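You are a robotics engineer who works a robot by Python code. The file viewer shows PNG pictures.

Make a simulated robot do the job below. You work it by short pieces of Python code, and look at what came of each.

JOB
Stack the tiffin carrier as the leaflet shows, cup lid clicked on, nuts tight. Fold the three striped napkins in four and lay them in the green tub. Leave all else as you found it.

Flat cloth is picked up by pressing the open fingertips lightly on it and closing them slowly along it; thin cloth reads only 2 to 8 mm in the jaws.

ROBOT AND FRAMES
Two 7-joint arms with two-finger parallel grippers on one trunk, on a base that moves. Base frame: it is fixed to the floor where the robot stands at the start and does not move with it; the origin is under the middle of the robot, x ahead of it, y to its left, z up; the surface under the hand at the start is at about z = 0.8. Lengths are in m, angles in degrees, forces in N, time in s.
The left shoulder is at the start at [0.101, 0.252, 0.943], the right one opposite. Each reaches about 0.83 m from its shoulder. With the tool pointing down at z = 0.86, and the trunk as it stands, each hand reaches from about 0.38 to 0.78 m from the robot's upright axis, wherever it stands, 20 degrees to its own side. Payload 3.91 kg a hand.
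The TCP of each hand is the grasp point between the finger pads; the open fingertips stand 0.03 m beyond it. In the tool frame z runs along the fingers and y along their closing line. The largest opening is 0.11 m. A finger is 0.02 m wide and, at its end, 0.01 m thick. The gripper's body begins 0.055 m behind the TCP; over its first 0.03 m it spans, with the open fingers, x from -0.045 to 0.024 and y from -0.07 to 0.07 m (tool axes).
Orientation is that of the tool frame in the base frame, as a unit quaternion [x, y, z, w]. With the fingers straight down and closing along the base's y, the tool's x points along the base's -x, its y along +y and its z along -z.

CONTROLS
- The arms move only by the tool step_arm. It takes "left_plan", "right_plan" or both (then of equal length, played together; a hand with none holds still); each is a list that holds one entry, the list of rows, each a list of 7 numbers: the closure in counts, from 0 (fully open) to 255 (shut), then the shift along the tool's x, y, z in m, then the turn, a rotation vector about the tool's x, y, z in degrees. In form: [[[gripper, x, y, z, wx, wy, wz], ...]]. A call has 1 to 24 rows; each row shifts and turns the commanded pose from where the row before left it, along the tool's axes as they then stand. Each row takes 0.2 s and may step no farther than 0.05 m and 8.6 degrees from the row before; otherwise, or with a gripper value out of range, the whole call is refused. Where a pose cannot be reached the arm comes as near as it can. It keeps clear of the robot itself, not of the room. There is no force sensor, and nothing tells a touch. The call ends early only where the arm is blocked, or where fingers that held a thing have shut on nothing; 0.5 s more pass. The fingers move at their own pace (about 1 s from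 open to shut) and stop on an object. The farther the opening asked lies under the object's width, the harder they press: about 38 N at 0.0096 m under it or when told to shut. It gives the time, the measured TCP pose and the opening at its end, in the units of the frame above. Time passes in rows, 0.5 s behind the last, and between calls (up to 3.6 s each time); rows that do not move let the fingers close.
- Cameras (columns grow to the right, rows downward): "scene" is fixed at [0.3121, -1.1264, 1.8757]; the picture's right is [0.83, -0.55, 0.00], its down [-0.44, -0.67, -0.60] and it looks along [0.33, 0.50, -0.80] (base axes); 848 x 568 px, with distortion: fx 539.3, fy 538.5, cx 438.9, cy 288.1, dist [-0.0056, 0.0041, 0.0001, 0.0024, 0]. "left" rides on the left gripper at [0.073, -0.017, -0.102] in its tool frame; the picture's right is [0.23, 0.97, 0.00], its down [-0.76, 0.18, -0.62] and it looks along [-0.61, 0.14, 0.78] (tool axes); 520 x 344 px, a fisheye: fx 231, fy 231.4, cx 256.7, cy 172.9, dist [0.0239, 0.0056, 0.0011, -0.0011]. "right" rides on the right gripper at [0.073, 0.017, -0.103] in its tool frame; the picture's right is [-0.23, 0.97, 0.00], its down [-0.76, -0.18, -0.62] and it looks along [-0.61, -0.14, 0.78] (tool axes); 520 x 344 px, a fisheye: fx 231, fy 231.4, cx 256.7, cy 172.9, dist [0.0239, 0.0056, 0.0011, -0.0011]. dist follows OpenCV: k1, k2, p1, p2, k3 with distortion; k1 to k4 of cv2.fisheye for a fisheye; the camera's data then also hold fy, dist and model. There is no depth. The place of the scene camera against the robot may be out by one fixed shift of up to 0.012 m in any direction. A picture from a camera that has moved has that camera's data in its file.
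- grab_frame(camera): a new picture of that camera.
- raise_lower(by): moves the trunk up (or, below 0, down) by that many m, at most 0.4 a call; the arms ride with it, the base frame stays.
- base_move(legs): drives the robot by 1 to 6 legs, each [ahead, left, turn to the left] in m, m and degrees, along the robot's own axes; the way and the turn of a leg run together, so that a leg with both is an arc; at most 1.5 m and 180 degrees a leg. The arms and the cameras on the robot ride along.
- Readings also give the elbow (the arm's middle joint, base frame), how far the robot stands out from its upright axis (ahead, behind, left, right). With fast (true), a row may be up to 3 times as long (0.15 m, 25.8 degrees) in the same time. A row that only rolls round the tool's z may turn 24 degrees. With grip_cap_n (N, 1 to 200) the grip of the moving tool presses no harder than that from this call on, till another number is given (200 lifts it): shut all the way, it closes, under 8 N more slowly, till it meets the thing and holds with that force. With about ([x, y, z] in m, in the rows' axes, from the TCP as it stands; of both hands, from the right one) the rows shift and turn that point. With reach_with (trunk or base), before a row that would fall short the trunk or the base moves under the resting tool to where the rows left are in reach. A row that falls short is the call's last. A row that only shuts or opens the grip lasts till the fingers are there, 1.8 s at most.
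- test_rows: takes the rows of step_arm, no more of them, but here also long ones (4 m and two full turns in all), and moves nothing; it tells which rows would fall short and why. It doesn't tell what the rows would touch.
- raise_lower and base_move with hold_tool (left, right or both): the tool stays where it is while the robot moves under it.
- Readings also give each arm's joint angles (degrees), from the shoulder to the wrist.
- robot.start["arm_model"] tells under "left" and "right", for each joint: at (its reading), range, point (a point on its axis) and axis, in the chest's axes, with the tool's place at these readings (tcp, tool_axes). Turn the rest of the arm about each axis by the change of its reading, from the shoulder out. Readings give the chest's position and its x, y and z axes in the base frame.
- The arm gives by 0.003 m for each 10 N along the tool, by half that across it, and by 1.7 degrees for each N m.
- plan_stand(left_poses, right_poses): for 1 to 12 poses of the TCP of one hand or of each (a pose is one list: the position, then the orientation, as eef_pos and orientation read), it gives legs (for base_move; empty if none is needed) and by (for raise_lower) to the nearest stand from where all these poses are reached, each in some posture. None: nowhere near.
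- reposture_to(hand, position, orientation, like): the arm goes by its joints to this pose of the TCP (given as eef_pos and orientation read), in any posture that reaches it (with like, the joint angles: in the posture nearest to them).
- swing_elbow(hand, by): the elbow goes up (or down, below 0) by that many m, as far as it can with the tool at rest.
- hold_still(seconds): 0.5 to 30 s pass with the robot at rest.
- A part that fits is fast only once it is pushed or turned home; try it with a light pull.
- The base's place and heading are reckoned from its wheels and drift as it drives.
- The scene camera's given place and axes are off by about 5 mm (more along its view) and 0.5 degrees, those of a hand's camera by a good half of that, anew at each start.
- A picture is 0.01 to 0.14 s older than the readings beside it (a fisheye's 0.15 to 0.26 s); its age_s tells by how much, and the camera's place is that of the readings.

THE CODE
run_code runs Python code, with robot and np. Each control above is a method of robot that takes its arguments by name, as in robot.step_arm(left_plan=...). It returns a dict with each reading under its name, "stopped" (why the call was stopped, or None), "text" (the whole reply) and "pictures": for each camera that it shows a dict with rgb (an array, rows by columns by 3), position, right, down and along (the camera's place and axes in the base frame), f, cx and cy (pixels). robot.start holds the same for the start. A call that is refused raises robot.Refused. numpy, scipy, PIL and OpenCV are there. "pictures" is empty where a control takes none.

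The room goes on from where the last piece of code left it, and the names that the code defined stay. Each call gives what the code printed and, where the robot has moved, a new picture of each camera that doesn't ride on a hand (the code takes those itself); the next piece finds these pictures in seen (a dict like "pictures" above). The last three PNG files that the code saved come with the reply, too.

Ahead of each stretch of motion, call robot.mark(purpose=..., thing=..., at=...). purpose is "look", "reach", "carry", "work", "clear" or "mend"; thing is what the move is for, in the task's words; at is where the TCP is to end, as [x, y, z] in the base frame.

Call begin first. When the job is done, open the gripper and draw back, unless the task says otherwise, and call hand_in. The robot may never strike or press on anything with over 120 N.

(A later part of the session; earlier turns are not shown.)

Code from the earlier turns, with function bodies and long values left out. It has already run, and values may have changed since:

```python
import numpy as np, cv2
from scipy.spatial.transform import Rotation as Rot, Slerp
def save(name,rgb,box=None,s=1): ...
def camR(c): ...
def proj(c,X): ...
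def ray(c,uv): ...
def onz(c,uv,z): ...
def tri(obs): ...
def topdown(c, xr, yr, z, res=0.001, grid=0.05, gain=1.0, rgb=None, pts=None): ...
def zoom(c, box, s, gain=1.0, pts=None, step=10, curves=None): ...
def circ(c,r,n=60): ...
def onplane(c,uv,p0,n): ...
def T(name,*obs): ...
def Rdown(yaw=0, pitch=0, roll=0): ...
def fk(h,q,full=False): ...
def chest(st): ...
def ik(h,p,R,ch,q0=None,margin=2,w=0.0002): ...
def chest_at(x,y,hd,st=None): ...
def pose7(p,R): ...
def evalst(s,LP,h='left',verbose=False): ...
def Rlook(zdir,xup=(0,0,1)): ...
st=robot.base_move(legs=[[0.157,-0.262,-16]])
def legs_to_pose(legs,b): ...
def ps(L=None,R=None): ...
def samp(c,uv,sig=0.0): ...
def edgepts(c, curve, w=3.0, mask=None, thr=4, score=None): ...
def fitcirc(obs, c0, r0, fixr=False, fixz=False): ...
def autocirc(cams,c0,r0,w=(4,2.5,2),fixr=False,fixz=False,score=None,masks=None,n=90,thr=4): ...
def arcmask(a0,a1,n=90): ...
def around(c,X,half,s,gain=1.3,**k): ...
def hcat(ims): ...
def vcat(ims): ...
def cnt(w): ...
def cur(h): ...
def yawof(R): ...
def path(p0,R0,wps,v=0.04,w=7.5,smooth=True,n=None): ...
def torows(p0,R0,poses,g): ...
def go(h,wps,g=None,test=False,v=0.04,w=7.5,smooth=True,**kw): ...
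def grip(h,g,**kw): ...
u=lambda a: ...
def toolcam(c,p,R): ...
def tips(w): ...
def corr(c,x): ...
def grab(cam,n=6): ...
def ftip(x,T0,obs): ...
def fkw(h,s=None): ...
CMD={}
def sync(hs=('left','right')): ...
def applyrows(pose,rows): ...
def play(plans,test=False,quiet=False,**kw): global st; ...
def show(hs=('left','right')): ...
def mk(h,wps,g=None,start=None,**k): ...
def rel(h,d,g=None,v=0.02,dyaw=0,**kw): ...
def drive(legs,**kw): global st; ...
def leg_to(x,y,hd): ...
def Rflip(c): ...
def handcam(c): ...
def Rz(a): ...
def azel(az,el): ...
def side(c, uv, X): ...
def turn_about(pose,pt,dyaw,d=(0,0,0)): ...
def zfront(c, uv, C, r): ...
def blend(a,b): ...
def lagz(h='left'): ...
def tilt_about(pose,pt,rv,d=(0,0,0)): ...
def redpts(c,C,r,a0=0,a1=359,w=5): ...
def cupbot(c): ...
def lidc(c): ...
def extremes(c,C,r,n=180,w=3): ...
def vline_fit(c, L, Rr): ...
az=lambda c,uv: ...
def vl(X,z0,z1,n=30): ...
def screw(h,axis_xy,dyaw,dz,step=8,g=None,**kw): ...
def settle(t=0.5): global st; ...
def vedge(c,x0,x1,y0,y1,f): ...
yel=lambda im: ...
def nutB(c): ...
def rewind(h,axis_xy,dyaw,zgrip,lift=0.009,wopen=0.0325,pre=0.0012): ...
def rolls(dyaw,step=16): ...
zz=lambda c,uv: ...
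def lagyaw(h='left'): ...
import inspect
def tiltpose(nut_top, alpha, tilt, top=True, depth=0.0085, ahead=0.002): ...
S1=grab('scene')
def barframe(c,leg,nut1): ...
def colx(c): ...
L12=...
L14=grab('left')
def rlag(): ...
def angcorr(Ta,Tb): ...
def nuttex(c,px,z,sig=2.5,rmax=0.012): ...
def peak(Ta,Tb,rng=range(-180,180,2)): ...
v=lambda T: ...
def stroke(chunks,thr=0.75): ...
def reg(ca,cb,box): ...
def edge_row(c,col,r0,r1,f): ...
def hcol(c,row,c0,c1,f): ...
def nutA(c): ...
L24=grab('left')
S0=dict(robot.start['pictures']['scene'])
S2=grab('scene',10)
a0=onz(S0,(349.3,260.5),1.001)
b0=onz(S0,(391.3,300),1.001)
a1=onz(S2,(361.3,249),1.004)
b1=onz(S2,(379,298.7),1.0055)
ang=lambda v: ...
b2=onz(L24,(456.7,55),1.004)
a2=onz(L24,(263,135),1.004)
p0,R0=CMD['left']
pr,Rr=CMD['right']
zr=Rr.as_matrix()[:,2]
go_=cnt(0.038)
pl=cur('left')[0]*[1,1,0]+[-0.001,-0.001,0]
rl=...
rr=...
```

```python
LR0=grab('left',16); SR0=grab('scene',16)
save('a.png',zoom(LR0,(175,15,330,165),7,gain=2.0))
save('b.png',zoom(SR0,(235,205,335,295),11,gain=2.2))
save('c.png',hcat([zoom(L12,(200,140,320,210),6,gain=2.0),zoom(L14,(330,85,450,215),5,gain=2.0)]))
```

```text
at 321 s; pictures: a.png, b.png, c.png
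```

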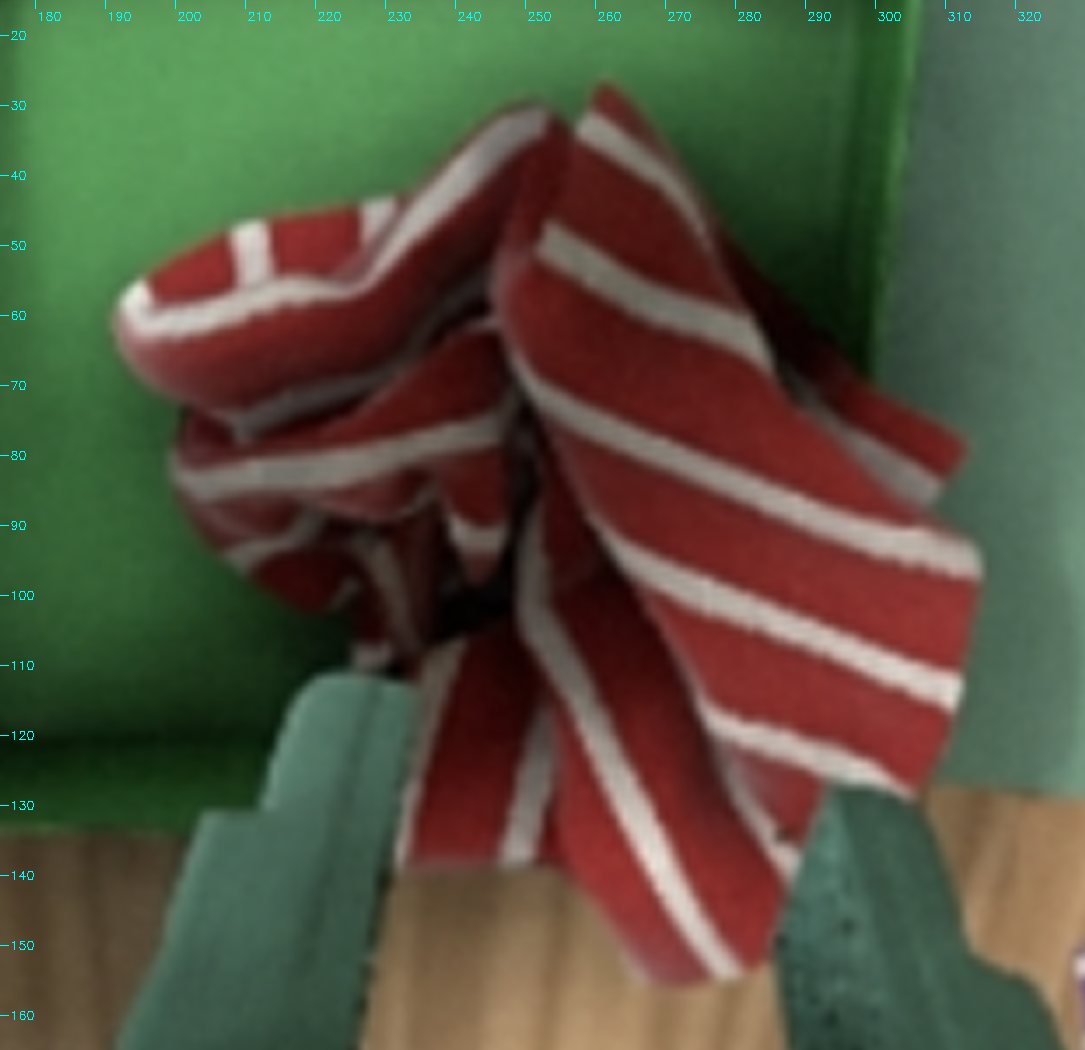

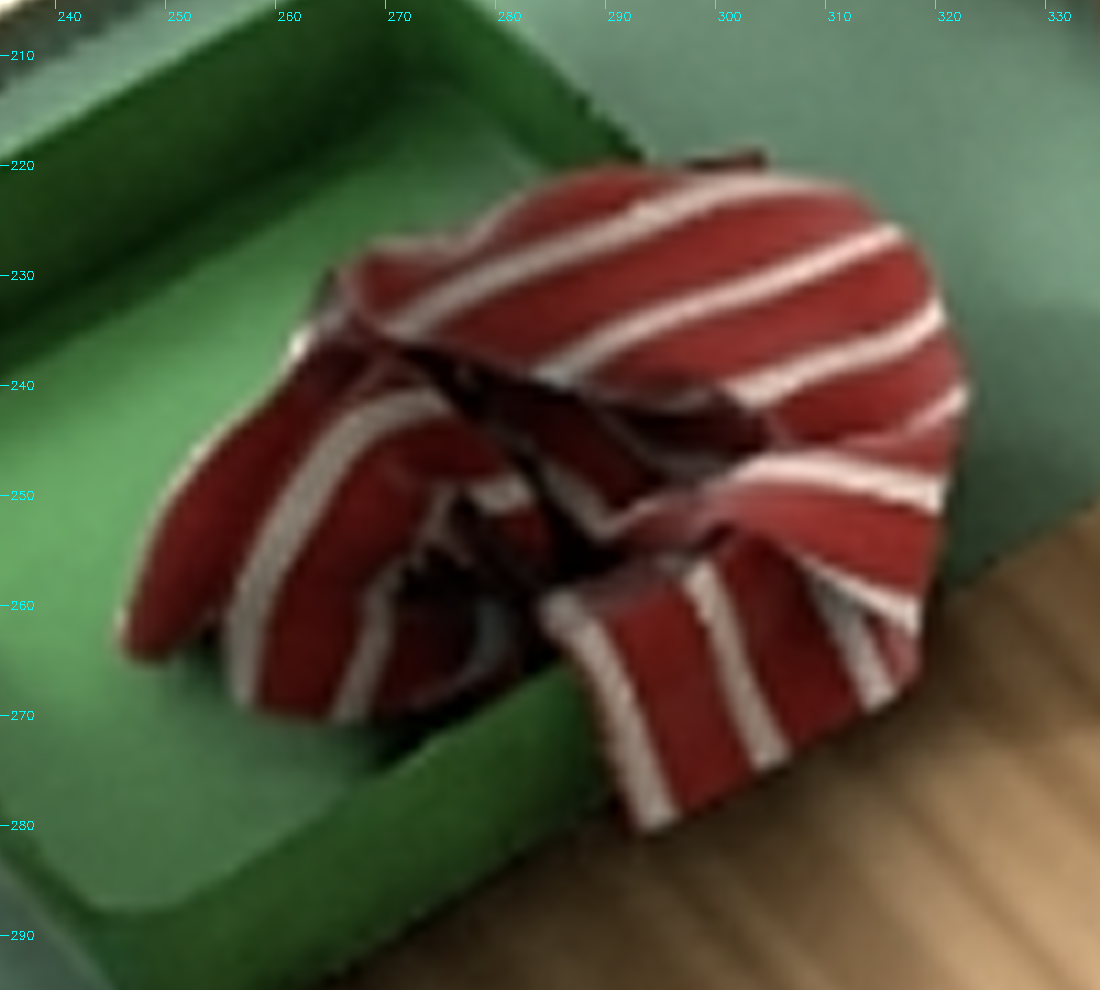

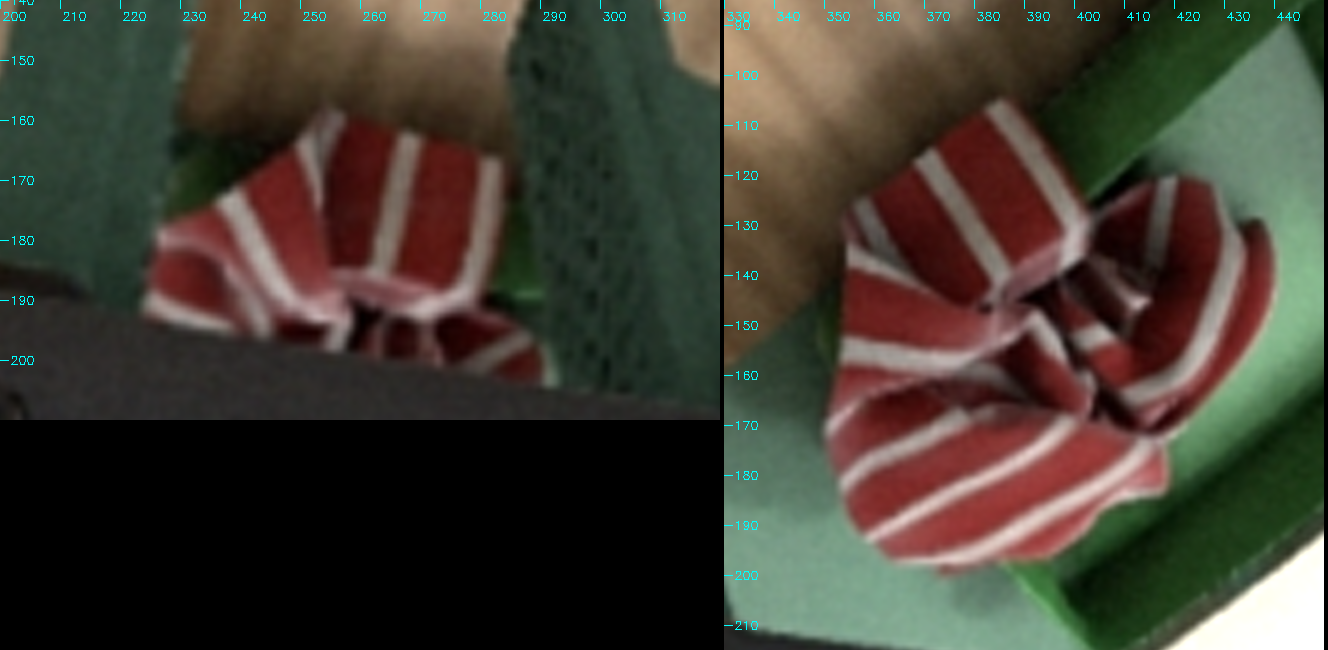

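```python
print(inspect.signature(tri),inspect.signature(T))
T('C1',(LR0,(231.5,139)),(SR0,(293.3,281)),(L14,(385,104.5)),(L12,(284,166.5)))
T('C1 hand',(LR0,(231.5,139)),(L14,(385,104.5)),(L12,(284,166.5)))
T('s2 end',(LR0,(248.5,138.5)),(SR0,(305,274.5)),(L14,(370.7,115)),(L12,(268,162)))
T('s3 end',(SR0,(315,268.5)),(L14,(356.7,125.5)),(L12,(255,158.5)))
T('s4 end',(LR0,(279,155)),(SR0,(318,261)),(L14,(355.5,136)),(L12,(250.5,163.5)))
T('s5 end',(LR0,(288.5,138)),(SR0,(320.5,250)),(L14,(353.5,155)),(L12,(237.5,172.5)))
T('s6 end',(LR0,(304.5,128.5)),(SR0,(322.7,241)),(L14,(351,170)),(L12,(226.5,179.5)))
T('s7 end',(LR0,(312,114)),(SR0,(320.3,233.3)),(L14,(353.5,182)))
T('s8 end',(LR0,(314.5,95)),(SR0,(316.3,226)),(L14,(358.5,193)))
T('C2',(LR0,(313.3,78)),(SR0,(304.3,219)),(L14,(373,200)))
T('s1 rim',(LR0,(238,108)),(SR0,(286,260)),(L14,(400,133)))
```

```text
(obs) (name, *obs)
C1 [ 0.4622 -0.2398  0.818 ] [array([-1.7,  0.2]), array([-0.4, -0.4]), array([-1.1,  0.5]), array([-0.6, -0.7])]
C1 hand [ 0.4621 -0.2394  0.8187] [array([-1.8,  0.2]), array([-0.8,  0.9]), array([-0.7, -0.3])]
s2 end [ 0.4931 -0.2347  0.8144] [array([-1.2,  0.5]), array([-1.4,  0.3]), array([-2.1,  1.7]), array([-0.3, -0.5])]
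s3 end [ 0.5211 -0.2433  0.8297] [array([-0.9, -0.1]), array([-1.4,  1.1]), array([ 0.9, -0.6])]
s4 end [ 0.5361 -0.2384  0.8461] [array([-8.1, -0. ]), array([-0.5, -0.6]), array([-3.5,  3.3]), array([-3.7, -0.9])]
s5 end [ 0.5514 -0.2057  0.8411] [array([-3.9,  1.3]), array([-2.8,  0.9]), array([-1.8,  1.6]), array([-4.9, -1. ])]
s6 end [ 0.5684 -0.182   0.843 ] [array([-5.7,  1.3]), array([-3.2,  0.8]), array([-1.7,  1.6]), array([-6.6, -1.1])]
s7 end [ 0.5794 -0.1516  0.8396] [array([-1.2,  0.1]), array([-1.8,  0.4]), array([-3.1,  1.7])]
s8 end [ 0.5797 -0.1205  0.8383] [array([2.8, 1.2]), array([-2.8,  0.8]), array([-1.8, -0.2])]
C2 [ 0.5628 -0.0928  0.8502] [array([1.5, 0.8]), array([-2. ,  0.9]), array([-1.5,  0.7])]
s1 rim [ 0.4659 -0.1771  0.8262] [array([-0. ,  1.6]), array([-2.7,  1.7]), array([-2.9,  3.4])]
at 321 s; pictures: none, as the robot has not moved
```

```python
def rect(c,ang,hx,hy,z,r=0.0,n=25):
    a=np.radians(ang); ex=np.array([np.cos(a),np.sin(a),0]); ey=np.array([-ex[1],ex[0],0]); c=np.array([c[0],c[1],z]); P=[]
    for (sx,sy,t0) in [(1,1,0),(-1,1,90),(-1,-1,180),(1,-1,270)]:
        for t in np.radians(np.linspace(t0,t0+90,6)): P.append(c+ex*(sx*(hx-r)+r*np.cos(t))+ey*(sy*(hy-r)+r*np.sin(t)))
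    P.append(P[0]); P=np.array(P); out=[]
    for p,q in zip(P[:-1],P[1:]):
        k=max(1,int(np.linalg.norm(q-p)/0.004)); out+=[p+(q-p)*i/k for i in range(k)]
    return np.array(out)
save('a.png',hcat([topdown(LR0,(0.28,0.62),(-0.28,0.08),0.86,res=0.0005,gain=2.0,grid=0.02),topdown(SR0,(0.28,0.62),(-0.28,0.08),0.86,res=0.0005,gain=2.0,grid=0.02)]))
save('b.png',hcat([topdown(L14,(0.28,0.62),(-0.28,0.08),0.86,res=0.0005,gain=2.0,grid=0.02),topdown(L14,(0.28,0.62),(-0.28,0.08),0.80,res=0.0005,gain=2.0,grid=0.02)]))
```

```text
at 321 s; pictures: a.png, b.png
```

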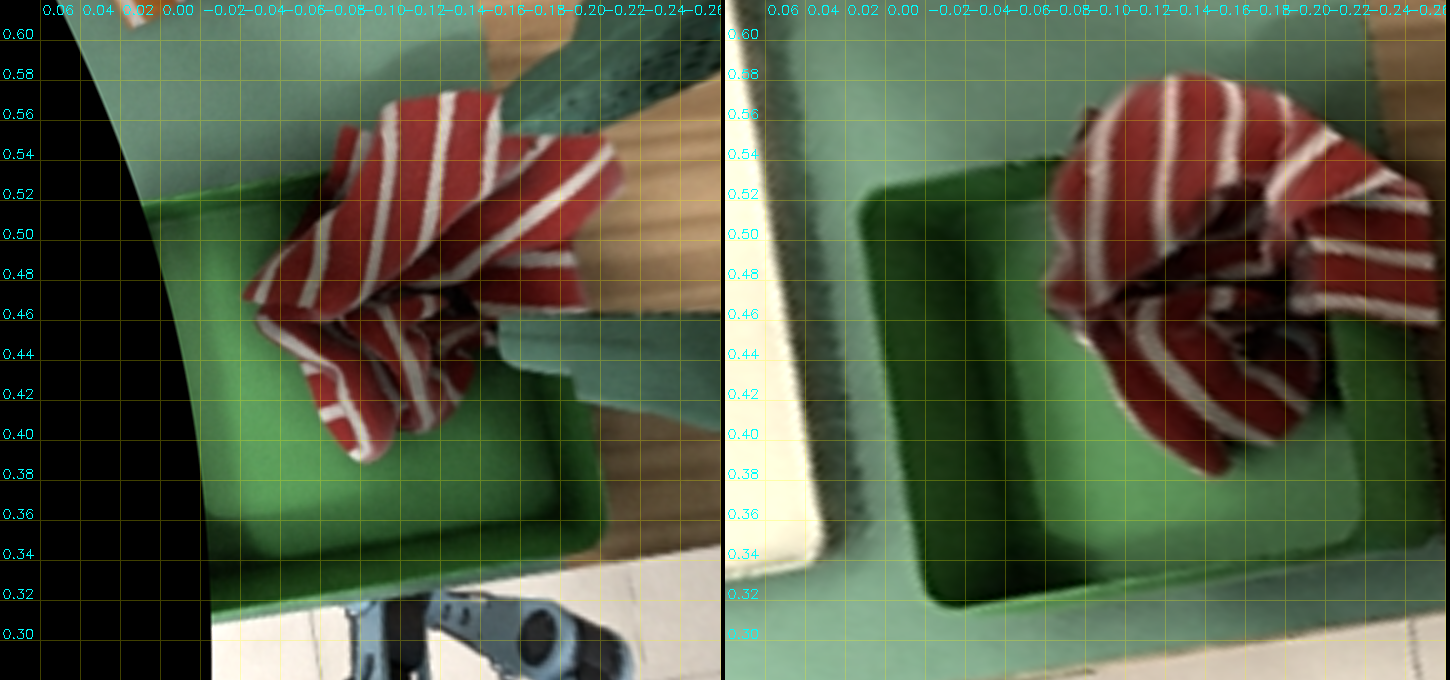

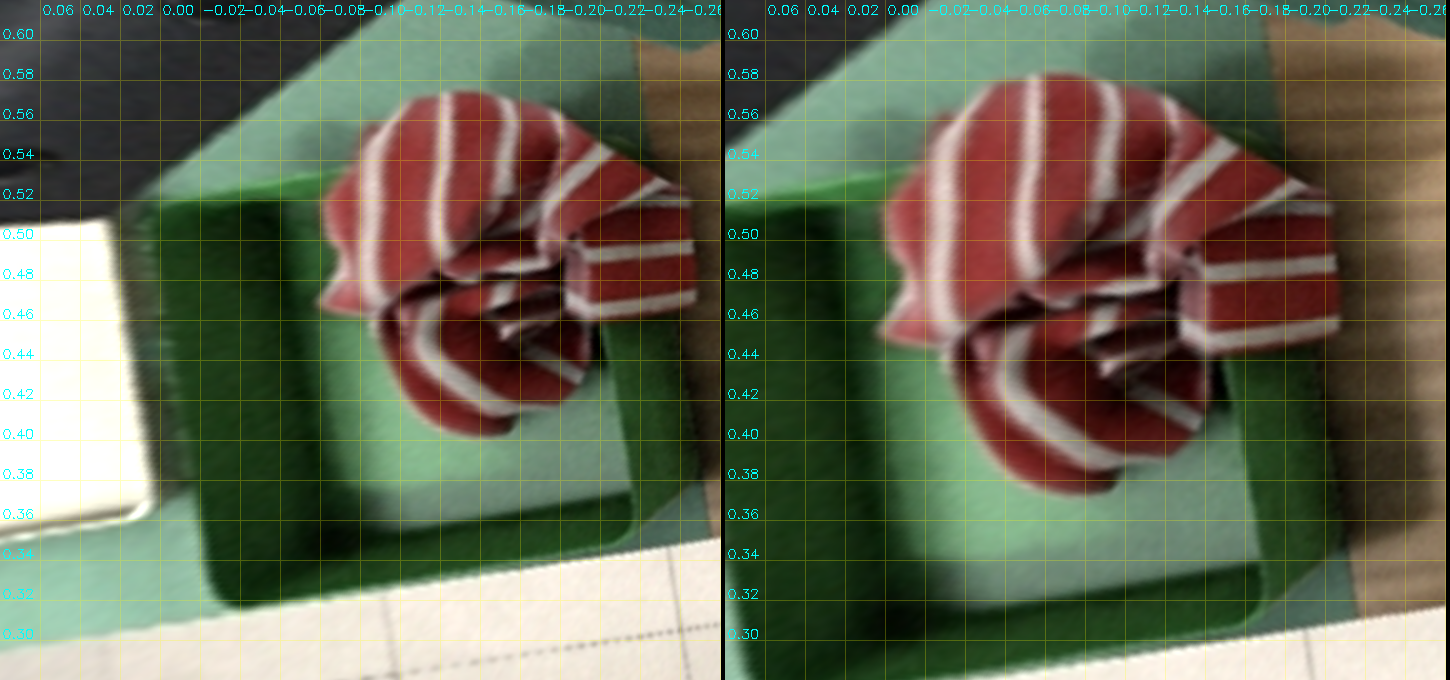

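```python
TUB=dict(c=np.array([0.4285,-0.105]),ang=8.7,hx=0.105,hy=0.114,z=0.85)
def U(a): return np.array([np.cos(np.radians(a)),np.sin(np.radians(a)),0.])
RC=Rdown(18,35); zc=RC.as_matrix()[:,2]; yc=RC.as_matrix()[:,1]; print(zc,yc)
w0=0.036
F=np.array([0.478,-0.2255,0.813])
pC=F-0.032*zc-yc*w0/2
preC=pC-0.045*U(12)+[0,-0.004,0.008]
wps=[([0.40,-0.62,1.0],Rdown(-15,15)),([0.37,-0.42,0.95],Rdown(10,30)),(preC+[-0.01,-0.03,0.035],RC),(preC,RC,0.02)]
rr=mk('right',wps,cnt(w0),v=0.045)
print(pC,preC,len(rr))
if play({'right':list(rr)},test=True):
    robot.mark(purpose="reach",thing="red striped napkin",at=[float(x) for x in pC])
    play({'right':rr}); settle()
    Rp=grab('right',8); Lp=grab('left',8)
    tub=rect(TUB['c'],8.7,TUB['hx'],TUB['hy'],0.85,0.02)
    save('a.png',zoom(Rp,(120,20,400,220),4,gain=1.8,pts=[[0.4622,-0.2398,0.818],F],curves=[tub]))
    save('b.png',zoom(Lp,(120,60,340,220),5,gain=1.8,curves=[tub]))
```

```text
[ 0.54550361  0.17724487 -0.81915204] [-0.30901699  0.95105652  0.        ]
[ 0.46610619 -0.24829085  0.83921287] [ 0.42208955 -0.26164688  0.84721287] 17
17 rows: every row is in reach
right [ 0.4216 -0.2609  0.8477] yaw 18.1 z [ 0.545  0.179 -0.819] w 0.0361 | lag mm [-0.5  0.7  0.5] deg [0.1 0.  0.1] | q [105.1, -9.6, -100.6, 105.1, 40.4, -78.4, 80.9] elb [0.3109, -0.6022, 1.0339]
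at 326 s; pictures: scene, a.png, b.png
```

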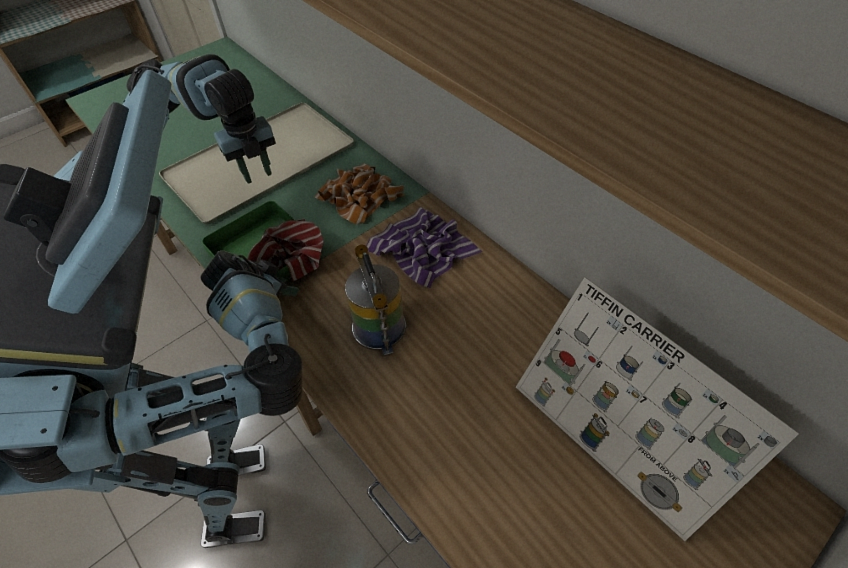

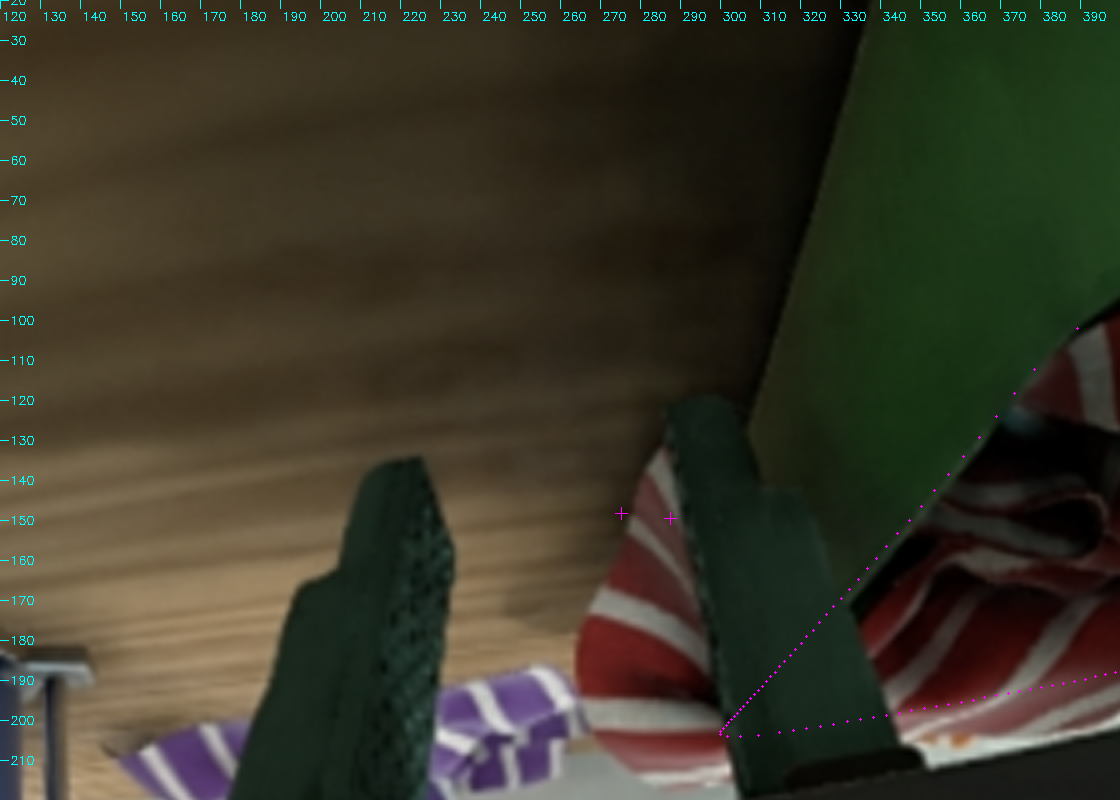

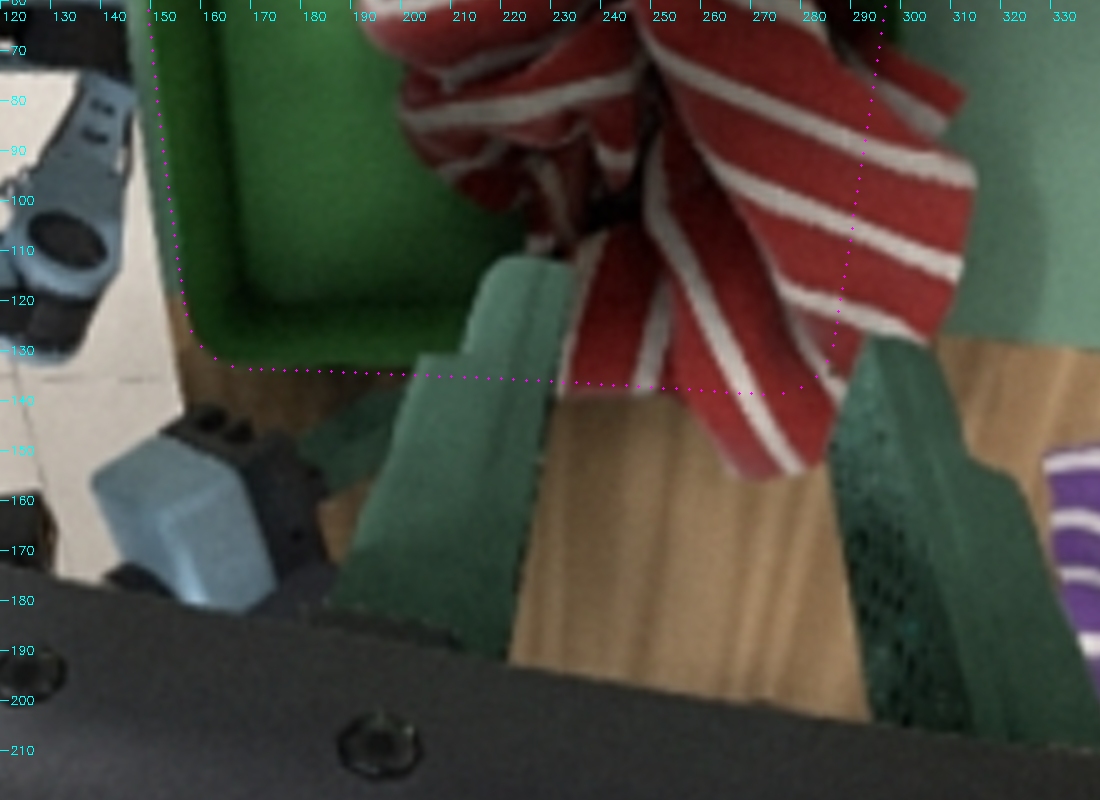

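```python
T('C1',(LR0,(231.5,139)),(Rp,(287,129)),(L14,(385,104.5)),(L12,(284,166.5)))
T('C1',(LR0,(231.5,139)),(Rp,(287,129)))
T('C1',(SR0,(293.3,281)),(Rp,(287,129)))
T('s2',(LR0,(248.5,138.5)),(Rp,(282,137)),(L14,(370.7,115)))
T('s3',(Rp,(277.5,150)),(L14,(356.7,125.5)),(SR0,(315,268.5)))
T('s4',(Rp,(267.5,170)),(L14,(355.5,136)),(SR0,(318,261)),(LR0,(279,155)))
print([onz(Rp,uv,0.8).round(4) for uv in [(336,25),(320,80),(307,125)]])
save('a.png',zoom(Rp,(250,100,350,220),8,gain=3))
```

```text
C1 [ 0.4591 -0.2353  0.8109] [array([-2.7, -4.2]), array([-6.5,  8.4]), array([-0.5, -0.1]), array([-0.6, -0.6])]
C1 [ 0.4612 -0.2359  0.8088] [array([-1.5, -4.3]), array([-8.2,  7.2])]
C1 [ 0.465  -0.2271  0.8008] [array([-0. , -0.1]), array([-0.2, -0.2])]
s2 [ 0.4893 -0.2306  0.8037] [array([-2.6, -4.8]), array([-5.2,  8.2]), array([-1.7, -0.5])]
s3 [ 0.5223 -0.2207  0.7972] [array([1. , 2.4]), array([-2.7,  2. ]), array([-1.9,  2. ])]
s4 [ 0.5383 -0.2327  0.8277] [array([ 1.1, 16.3]), array([-6.8,  0.6]), array([0.6, 2.3]), array([-6.6, -8.2])]
[array([ 0.366 , -0.2277,  0.8   ]), array([ 0.4061, -0.221 ,  0.8   ]), array([ 0.4611, -0.2109,  0.8   ])]
at 326 s; pictures: a.png
```

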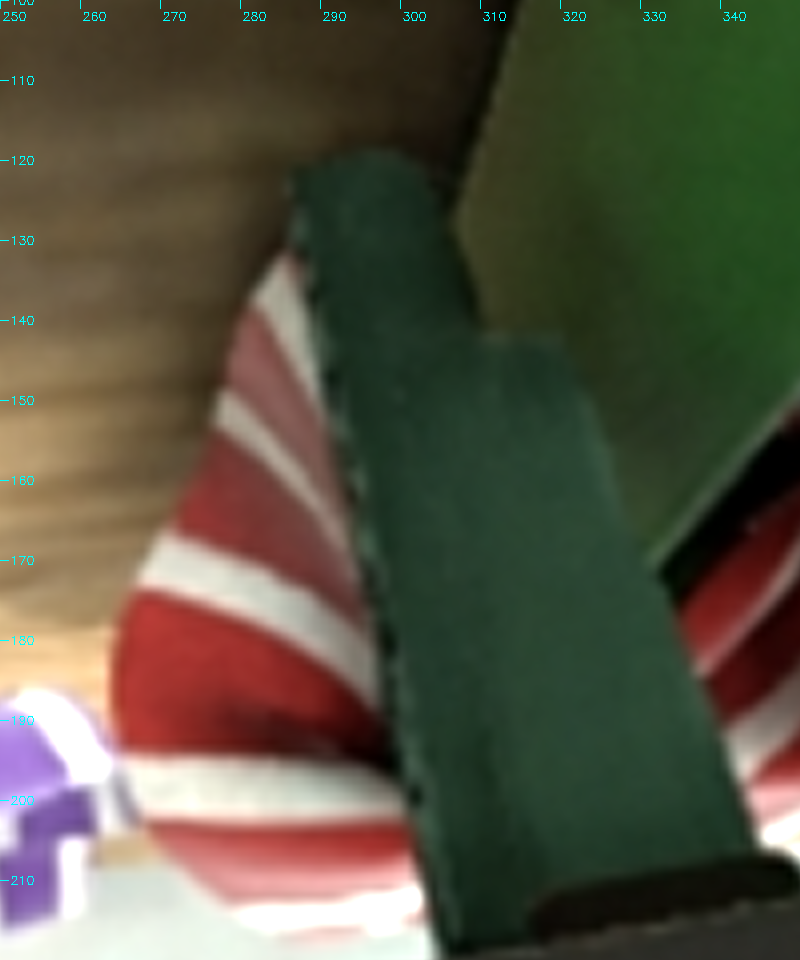

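```python
cur_=[]
for uv in [(293.3,281),(305,274.5),(314,269),(318,261),(320.5,250)]:
    cur_.append(np.array([onz(SR0,uv,z)-[0.004,0,0] for z in np.arange(0.80,0.861,0.005)]))
    print(uv,cur_[-1][0].round(3),cur_[-1][-1].round(3))
save('a.png',zoom(Rp,(230,100,350,220),8,gain=3,curves=cur_))
cur2=[np.array([onz(L14,uv,z) for z in np.arange(0.80,0.861,0.005)]) for uv in [(385,104.5),(370.7,115),(356.7,125.5),(355.5,136),(353.5,155)]]
save('b.png',zoom(Rp,(230,100,350,220),8,gain=3,curves=cur2))
```

```text
(293.3, 281) [ 0.461 -0.227  0.8  ] [ 0.453 -0.277  0.86 ]
(305, 274.5) [ 0.495 -0.224  0.8  ] [ 0.484 -0.274  0.86 ]
(314, 269) [ 0.522 -0.22   0.8  ] [ 0.51  -0.271  0.86 ]
(318, 261) [ 0.542 -0.201  0.8  ] [ 0.529 -0.253  0.86 ]
(320.5, 250) [ 0.564 -0.17   0.8  ] [ 0.55  -0.224  0.86 ]
at 326 s; pictures: a.png, b.png
```

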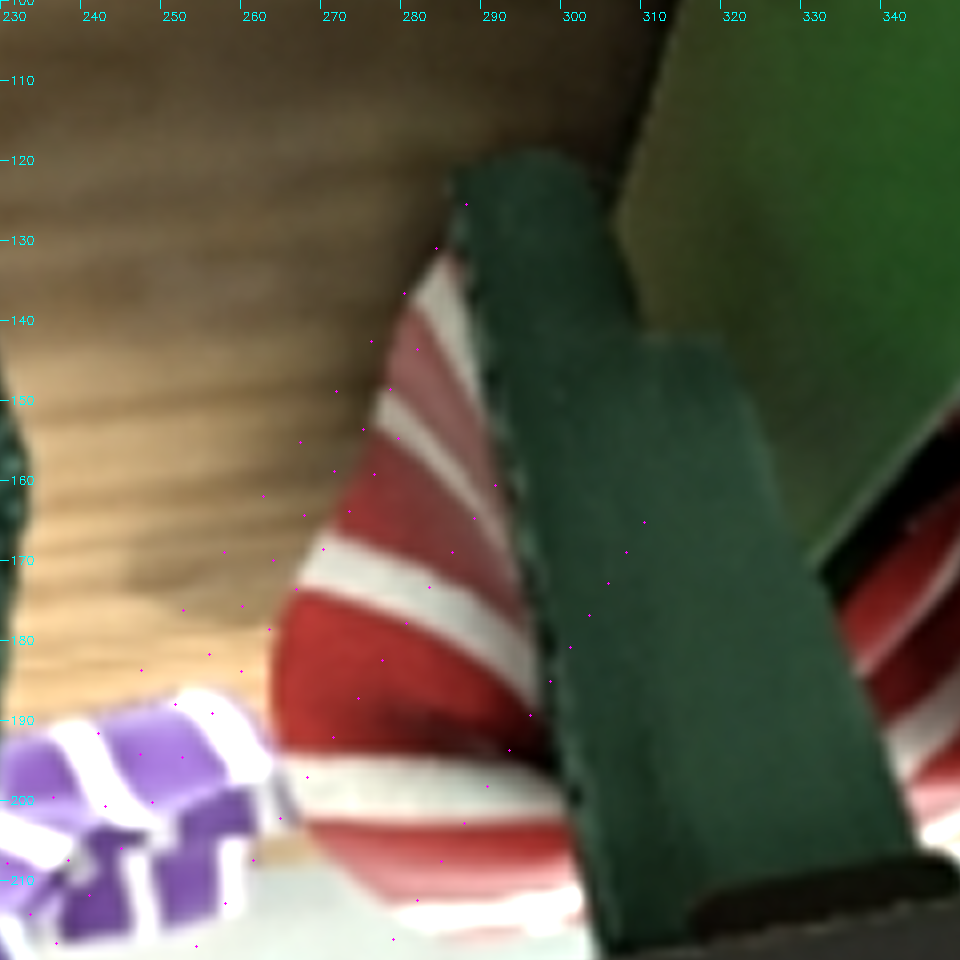

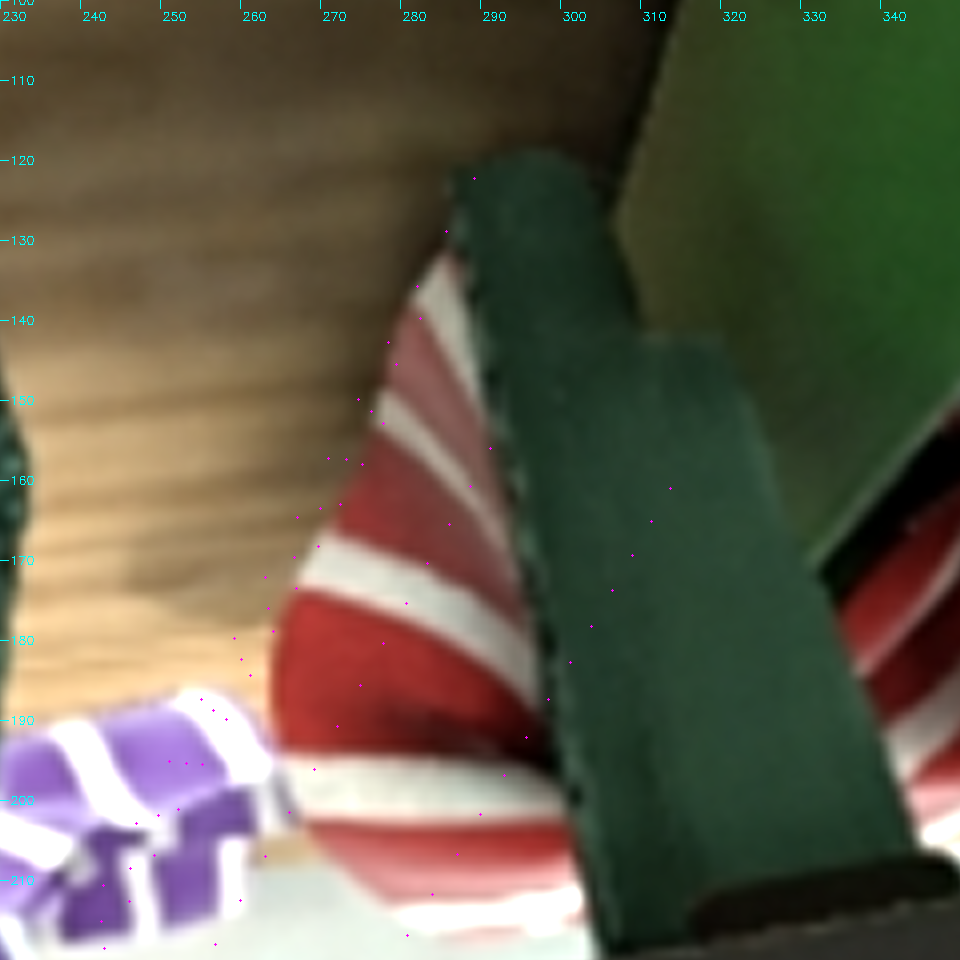

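```python
def Fpose(Fx,Fz=0.812,w=w0):
    F=np.array([Fx,-0.2125+0.153*(Fx+0.0049-0.46)-0.013,Fz]); return F-0.032*zc-yc*w/2-np.array([-0.0005,0.0005,0.0003])
go('right',[(Fpose(0.442,0.813),RC,0.008),(Fpose(0.476),RC,0.008)],cnt(w0)); settle(); show(['right'])
Rp2=grab('right',8); Lp2=grab('left',8); Sp2=grab('scene',6)
save('a.png',zoom(Rp2,(180,70,400,220),5,gain=2.2))
save('b.png',zoom(Lp2,(120,60,340,220),5,gain=1.8,curves=[tub]))
```

```text
right [ 0.464  -0.2449  0.8388] yaw 18.1 z [ 0.545  0.179 -0.819] w 0.0361 | lag mm [-0.6  0.7  0.9] deg [0.1 0.  0.1] | q [104.4, -13.1, -100.4, 93.7, 41.9, -72.7, 75.4] elb [0.312, -0.5812, 1.034]
right [ 0.4638 -0.2448  0.8388] yaw 18.1 z [ 0.545  0.179 -0.819] w 0.0361 | lag mm [-0.8  0.8  0.9] deg [0.1 0.  0.1] | q [104.4, -13.1, -100.4, 93.8, 41.9, -72.7, 75.4] elb [0.312, -0.5812, 1.034]
at 328 s; pictures: scene, a.png, b.png
```

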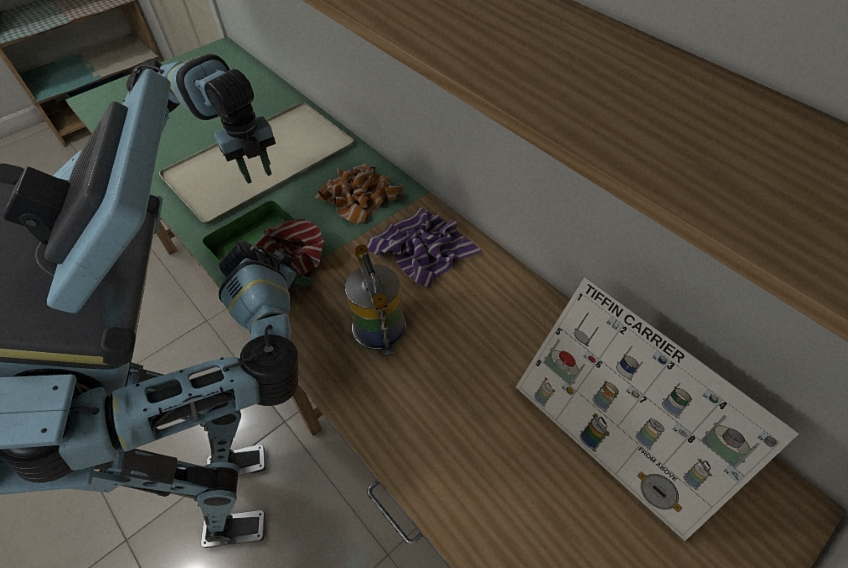

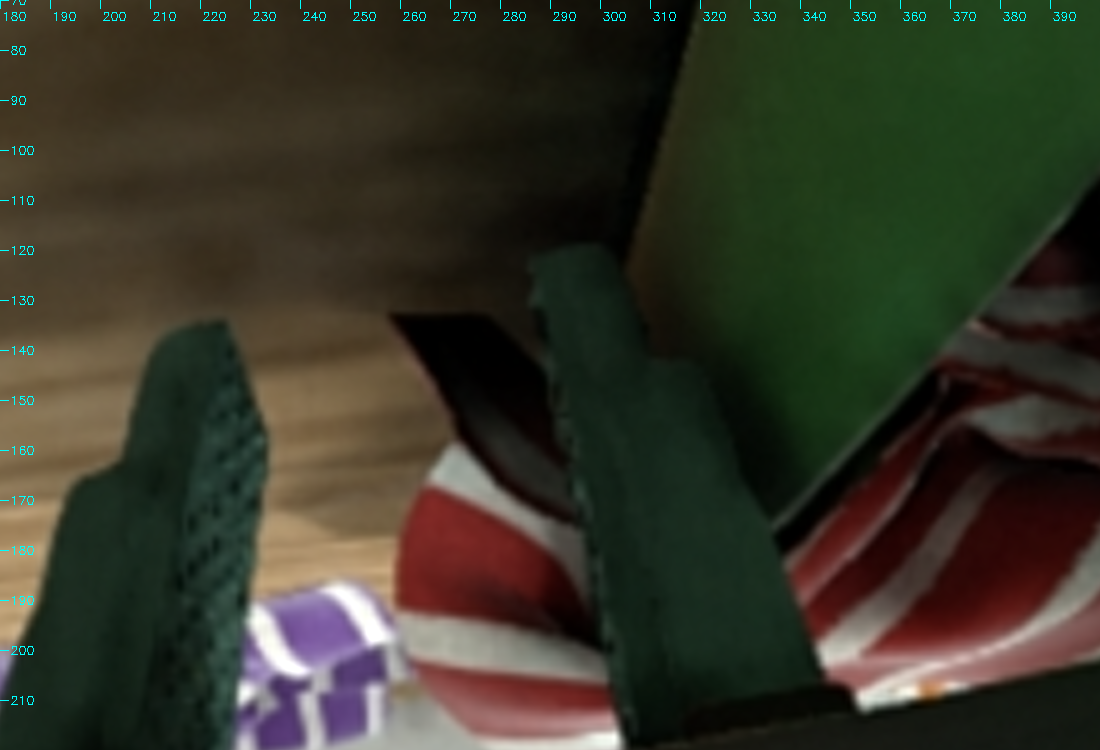

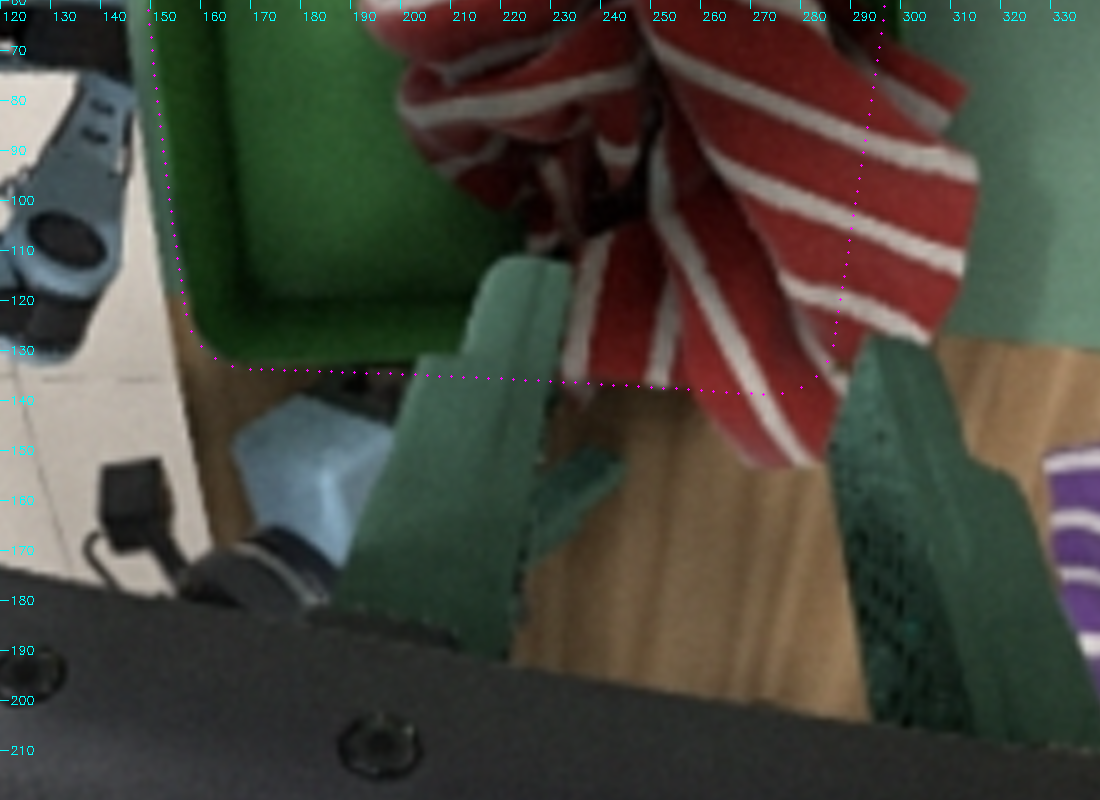

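```python
rows=[[cnt(0.026),0.0,0.004,0,0,0,0],[cnt(0.016),0,0.004,0,0,0,0],[255,0,0.004,0,0,0,0],[255,0,0,0,0,0,0]]
play({'right':rows}); 
p0,R0=CMD['right']
robot.mark(purpose="carry",thing="red striped napkin",at=[0.44,-0.30,0.95])
go('right',[(p0+[-0.003,-0.015,0.02],R0,0.012),([0.44,-0.30,0.95],Rdown(15,40),0.025)],255); settle(); show(['right'])
Rp3=grab('right',6); Lp3=grab('left',6); Sp3=grab('scene',6)
save('a.png',zoom(Rp3,(100,20,420,230),3,gain=1.8))
save('b.png',zoom(Lp3,(120,0,360,220),4,gain=1.8,curves=[tub]))
```

```text
right [ 0.4602 -0.233   0.8385] yaw 18.0 z [ 0.545  0.181 -0.819] w 0.0015 | lag mm [-0.7  1.2  0.6] deg [0.2 0.  0.2] | q [103.9, -14.9, -100.3, 92.7, 41.6, -73.3, 75.8] elb [0.312, -0.57, 1.032]
right [ 0.439  -0.2993  0.9506] yaw 15.2 z [ 0.622  0.168 -0.765] w 0.0015 | lag mm [-1.   0.7  0.6] deg [ 0.  -0.1  0.2] | q [114.4, -3.6, -90.6, 113.1, 46.6, -84.0, 80.7] elb [0.3129, -0.6399, 1.0909]
right [ 0.4392 -0.2993  0.9503] yaw 15.1 z [ 0.623  0.166 -0.765] w 0.0015 | lag mm [-0.8  0.7  0.3] deg [-0.1 -0.1  0. ] | q [114.4, -3.6, -90.6, 113.0, 46.6, -84.0, 80.7] elb [0.313, -0.639, 1.0912]
at 334 s; pictures: scene, a.png, b.png
```

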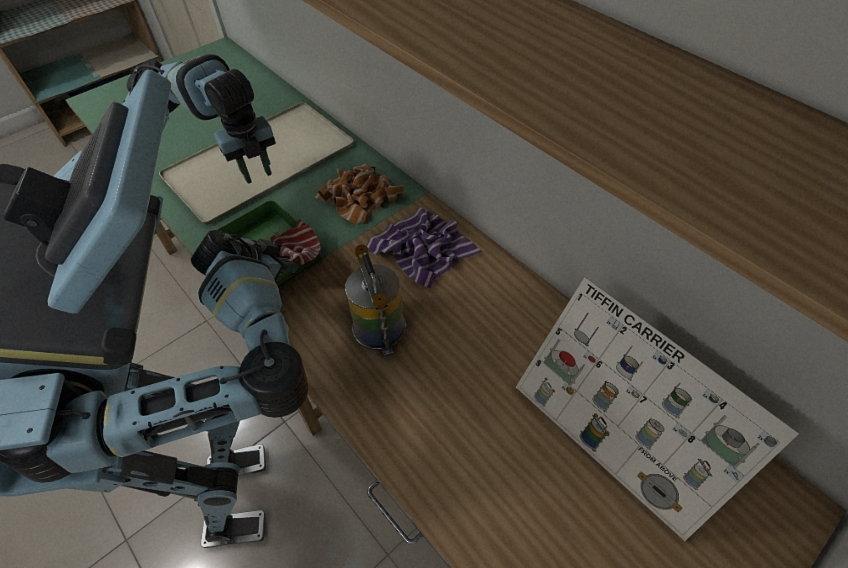

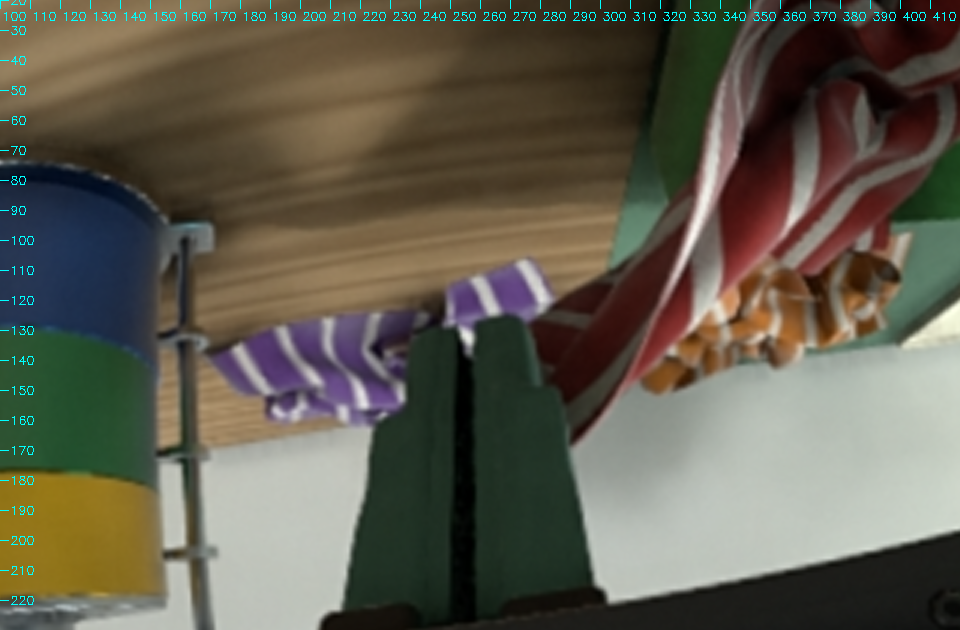

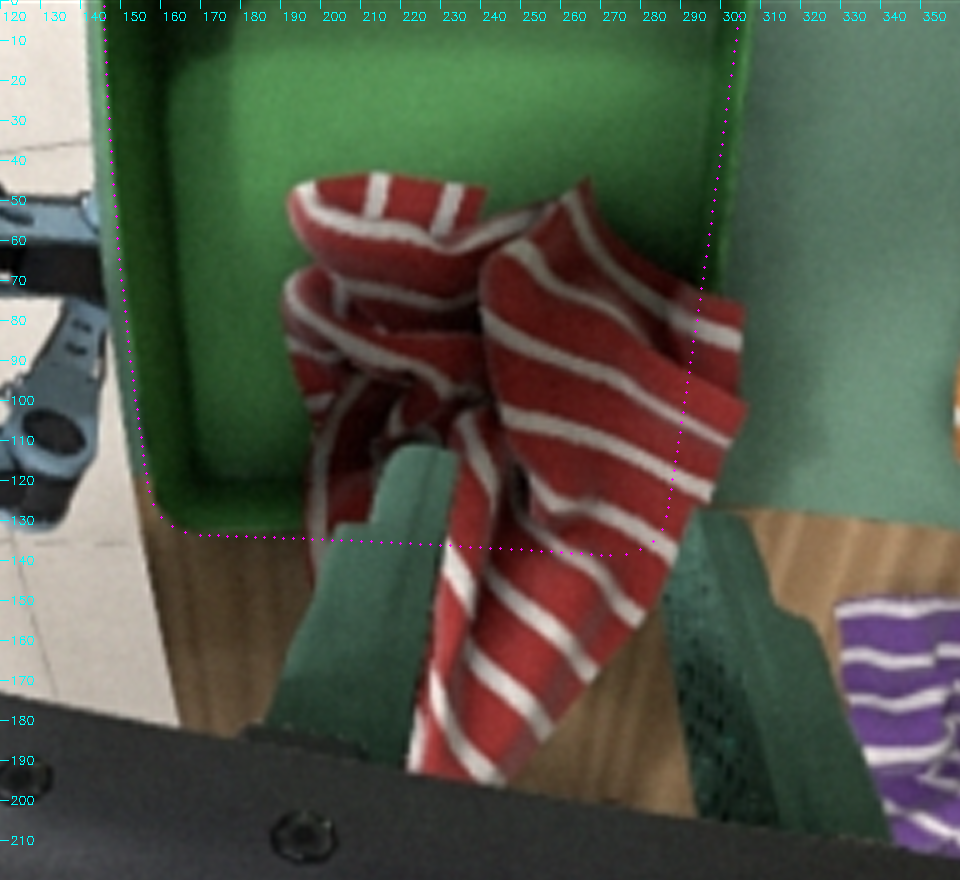

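```python
def Rtilt(yaw,tilt,az):
    # fingers-down frame with this yaw, then the fingers tipped by tilt toward azimuth az
    return Rot.from_rotvec(np.radians(tilt)*U(az-90))*Rdown(yaw)
print(Rtilt(15,40,15).as_matrix()[:,2])
wr=[([0.43,-0.27,1.08],Rtilt(30,50,10)),([0.41,-0.28,1.25],Rtilt(45,60,5)),([0.39,-0.36,1.33],Rtilt(55,65,0))]
wl=[([0.49,-0.04,1.09],Rtilt(-95,10,-60)),([0.47,-0.06,1.12],Rtilt(-110,45,-75))]
rr=mk('right',wr,255,v=0.04); rl=mk('left',wl,cnt(0.06),n=len(rr))
ok=play({'left':list(rl),'right':list(rr)},test=True)
print(st['text'][-900:])
```

```text
[ 0.62088515  0.16636568 -0.76604444]
13 rows: right hand would fall short: row 5, 8, 9, 10, 11, 12, 13 (row 5: the arm would meet the robot's body; short by 0.035 m and 5.0 degrees; the last pose is in reach with the trunk moved by 0.1 m; with reach_with the robot looks for a place from which the rows are in reach)
clock: 332.3
left_eef_pos: [0.4815, -0.0987, 1.0703]
left_orientation: [0.708, 0.706, 0.003, 0.0]
left_gripper_width: 0.0376
left_joint angles: [152.6, 79.6, -97.0, 128.7, 111.6, -106.7, -15.8]
left_elbow: [0.376, 0.1738, 1.1619]
right_eef_pos: [0.4392, -0.2993, 0.9503]
right_orientation: [-0.123, 0.931, 0.044, 0.34]
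right_gripper_width: 0.0015
right_joint angles: [114.4, -3.6, -90.6, 113.0, 46.6, -84.0, 80.7]
right_elbow: [0.313, -0.639, 1.0912]
trunk travel left (down, up): [-0.38, 0.135]
robot x, y, heading: [0.022, -0.3042, -22.5]
stands out: [0.46, 0.3, 0.64, 0.31]
chest position: [0.0694, -0.3206, 1.1249]
chest axes: [[0.8111, -0.336, -0.4787], [0.3827, 0.9239, 0.0], [0.4422, -0.1832, 0.878]]
at 334 s; pictures: scene
```

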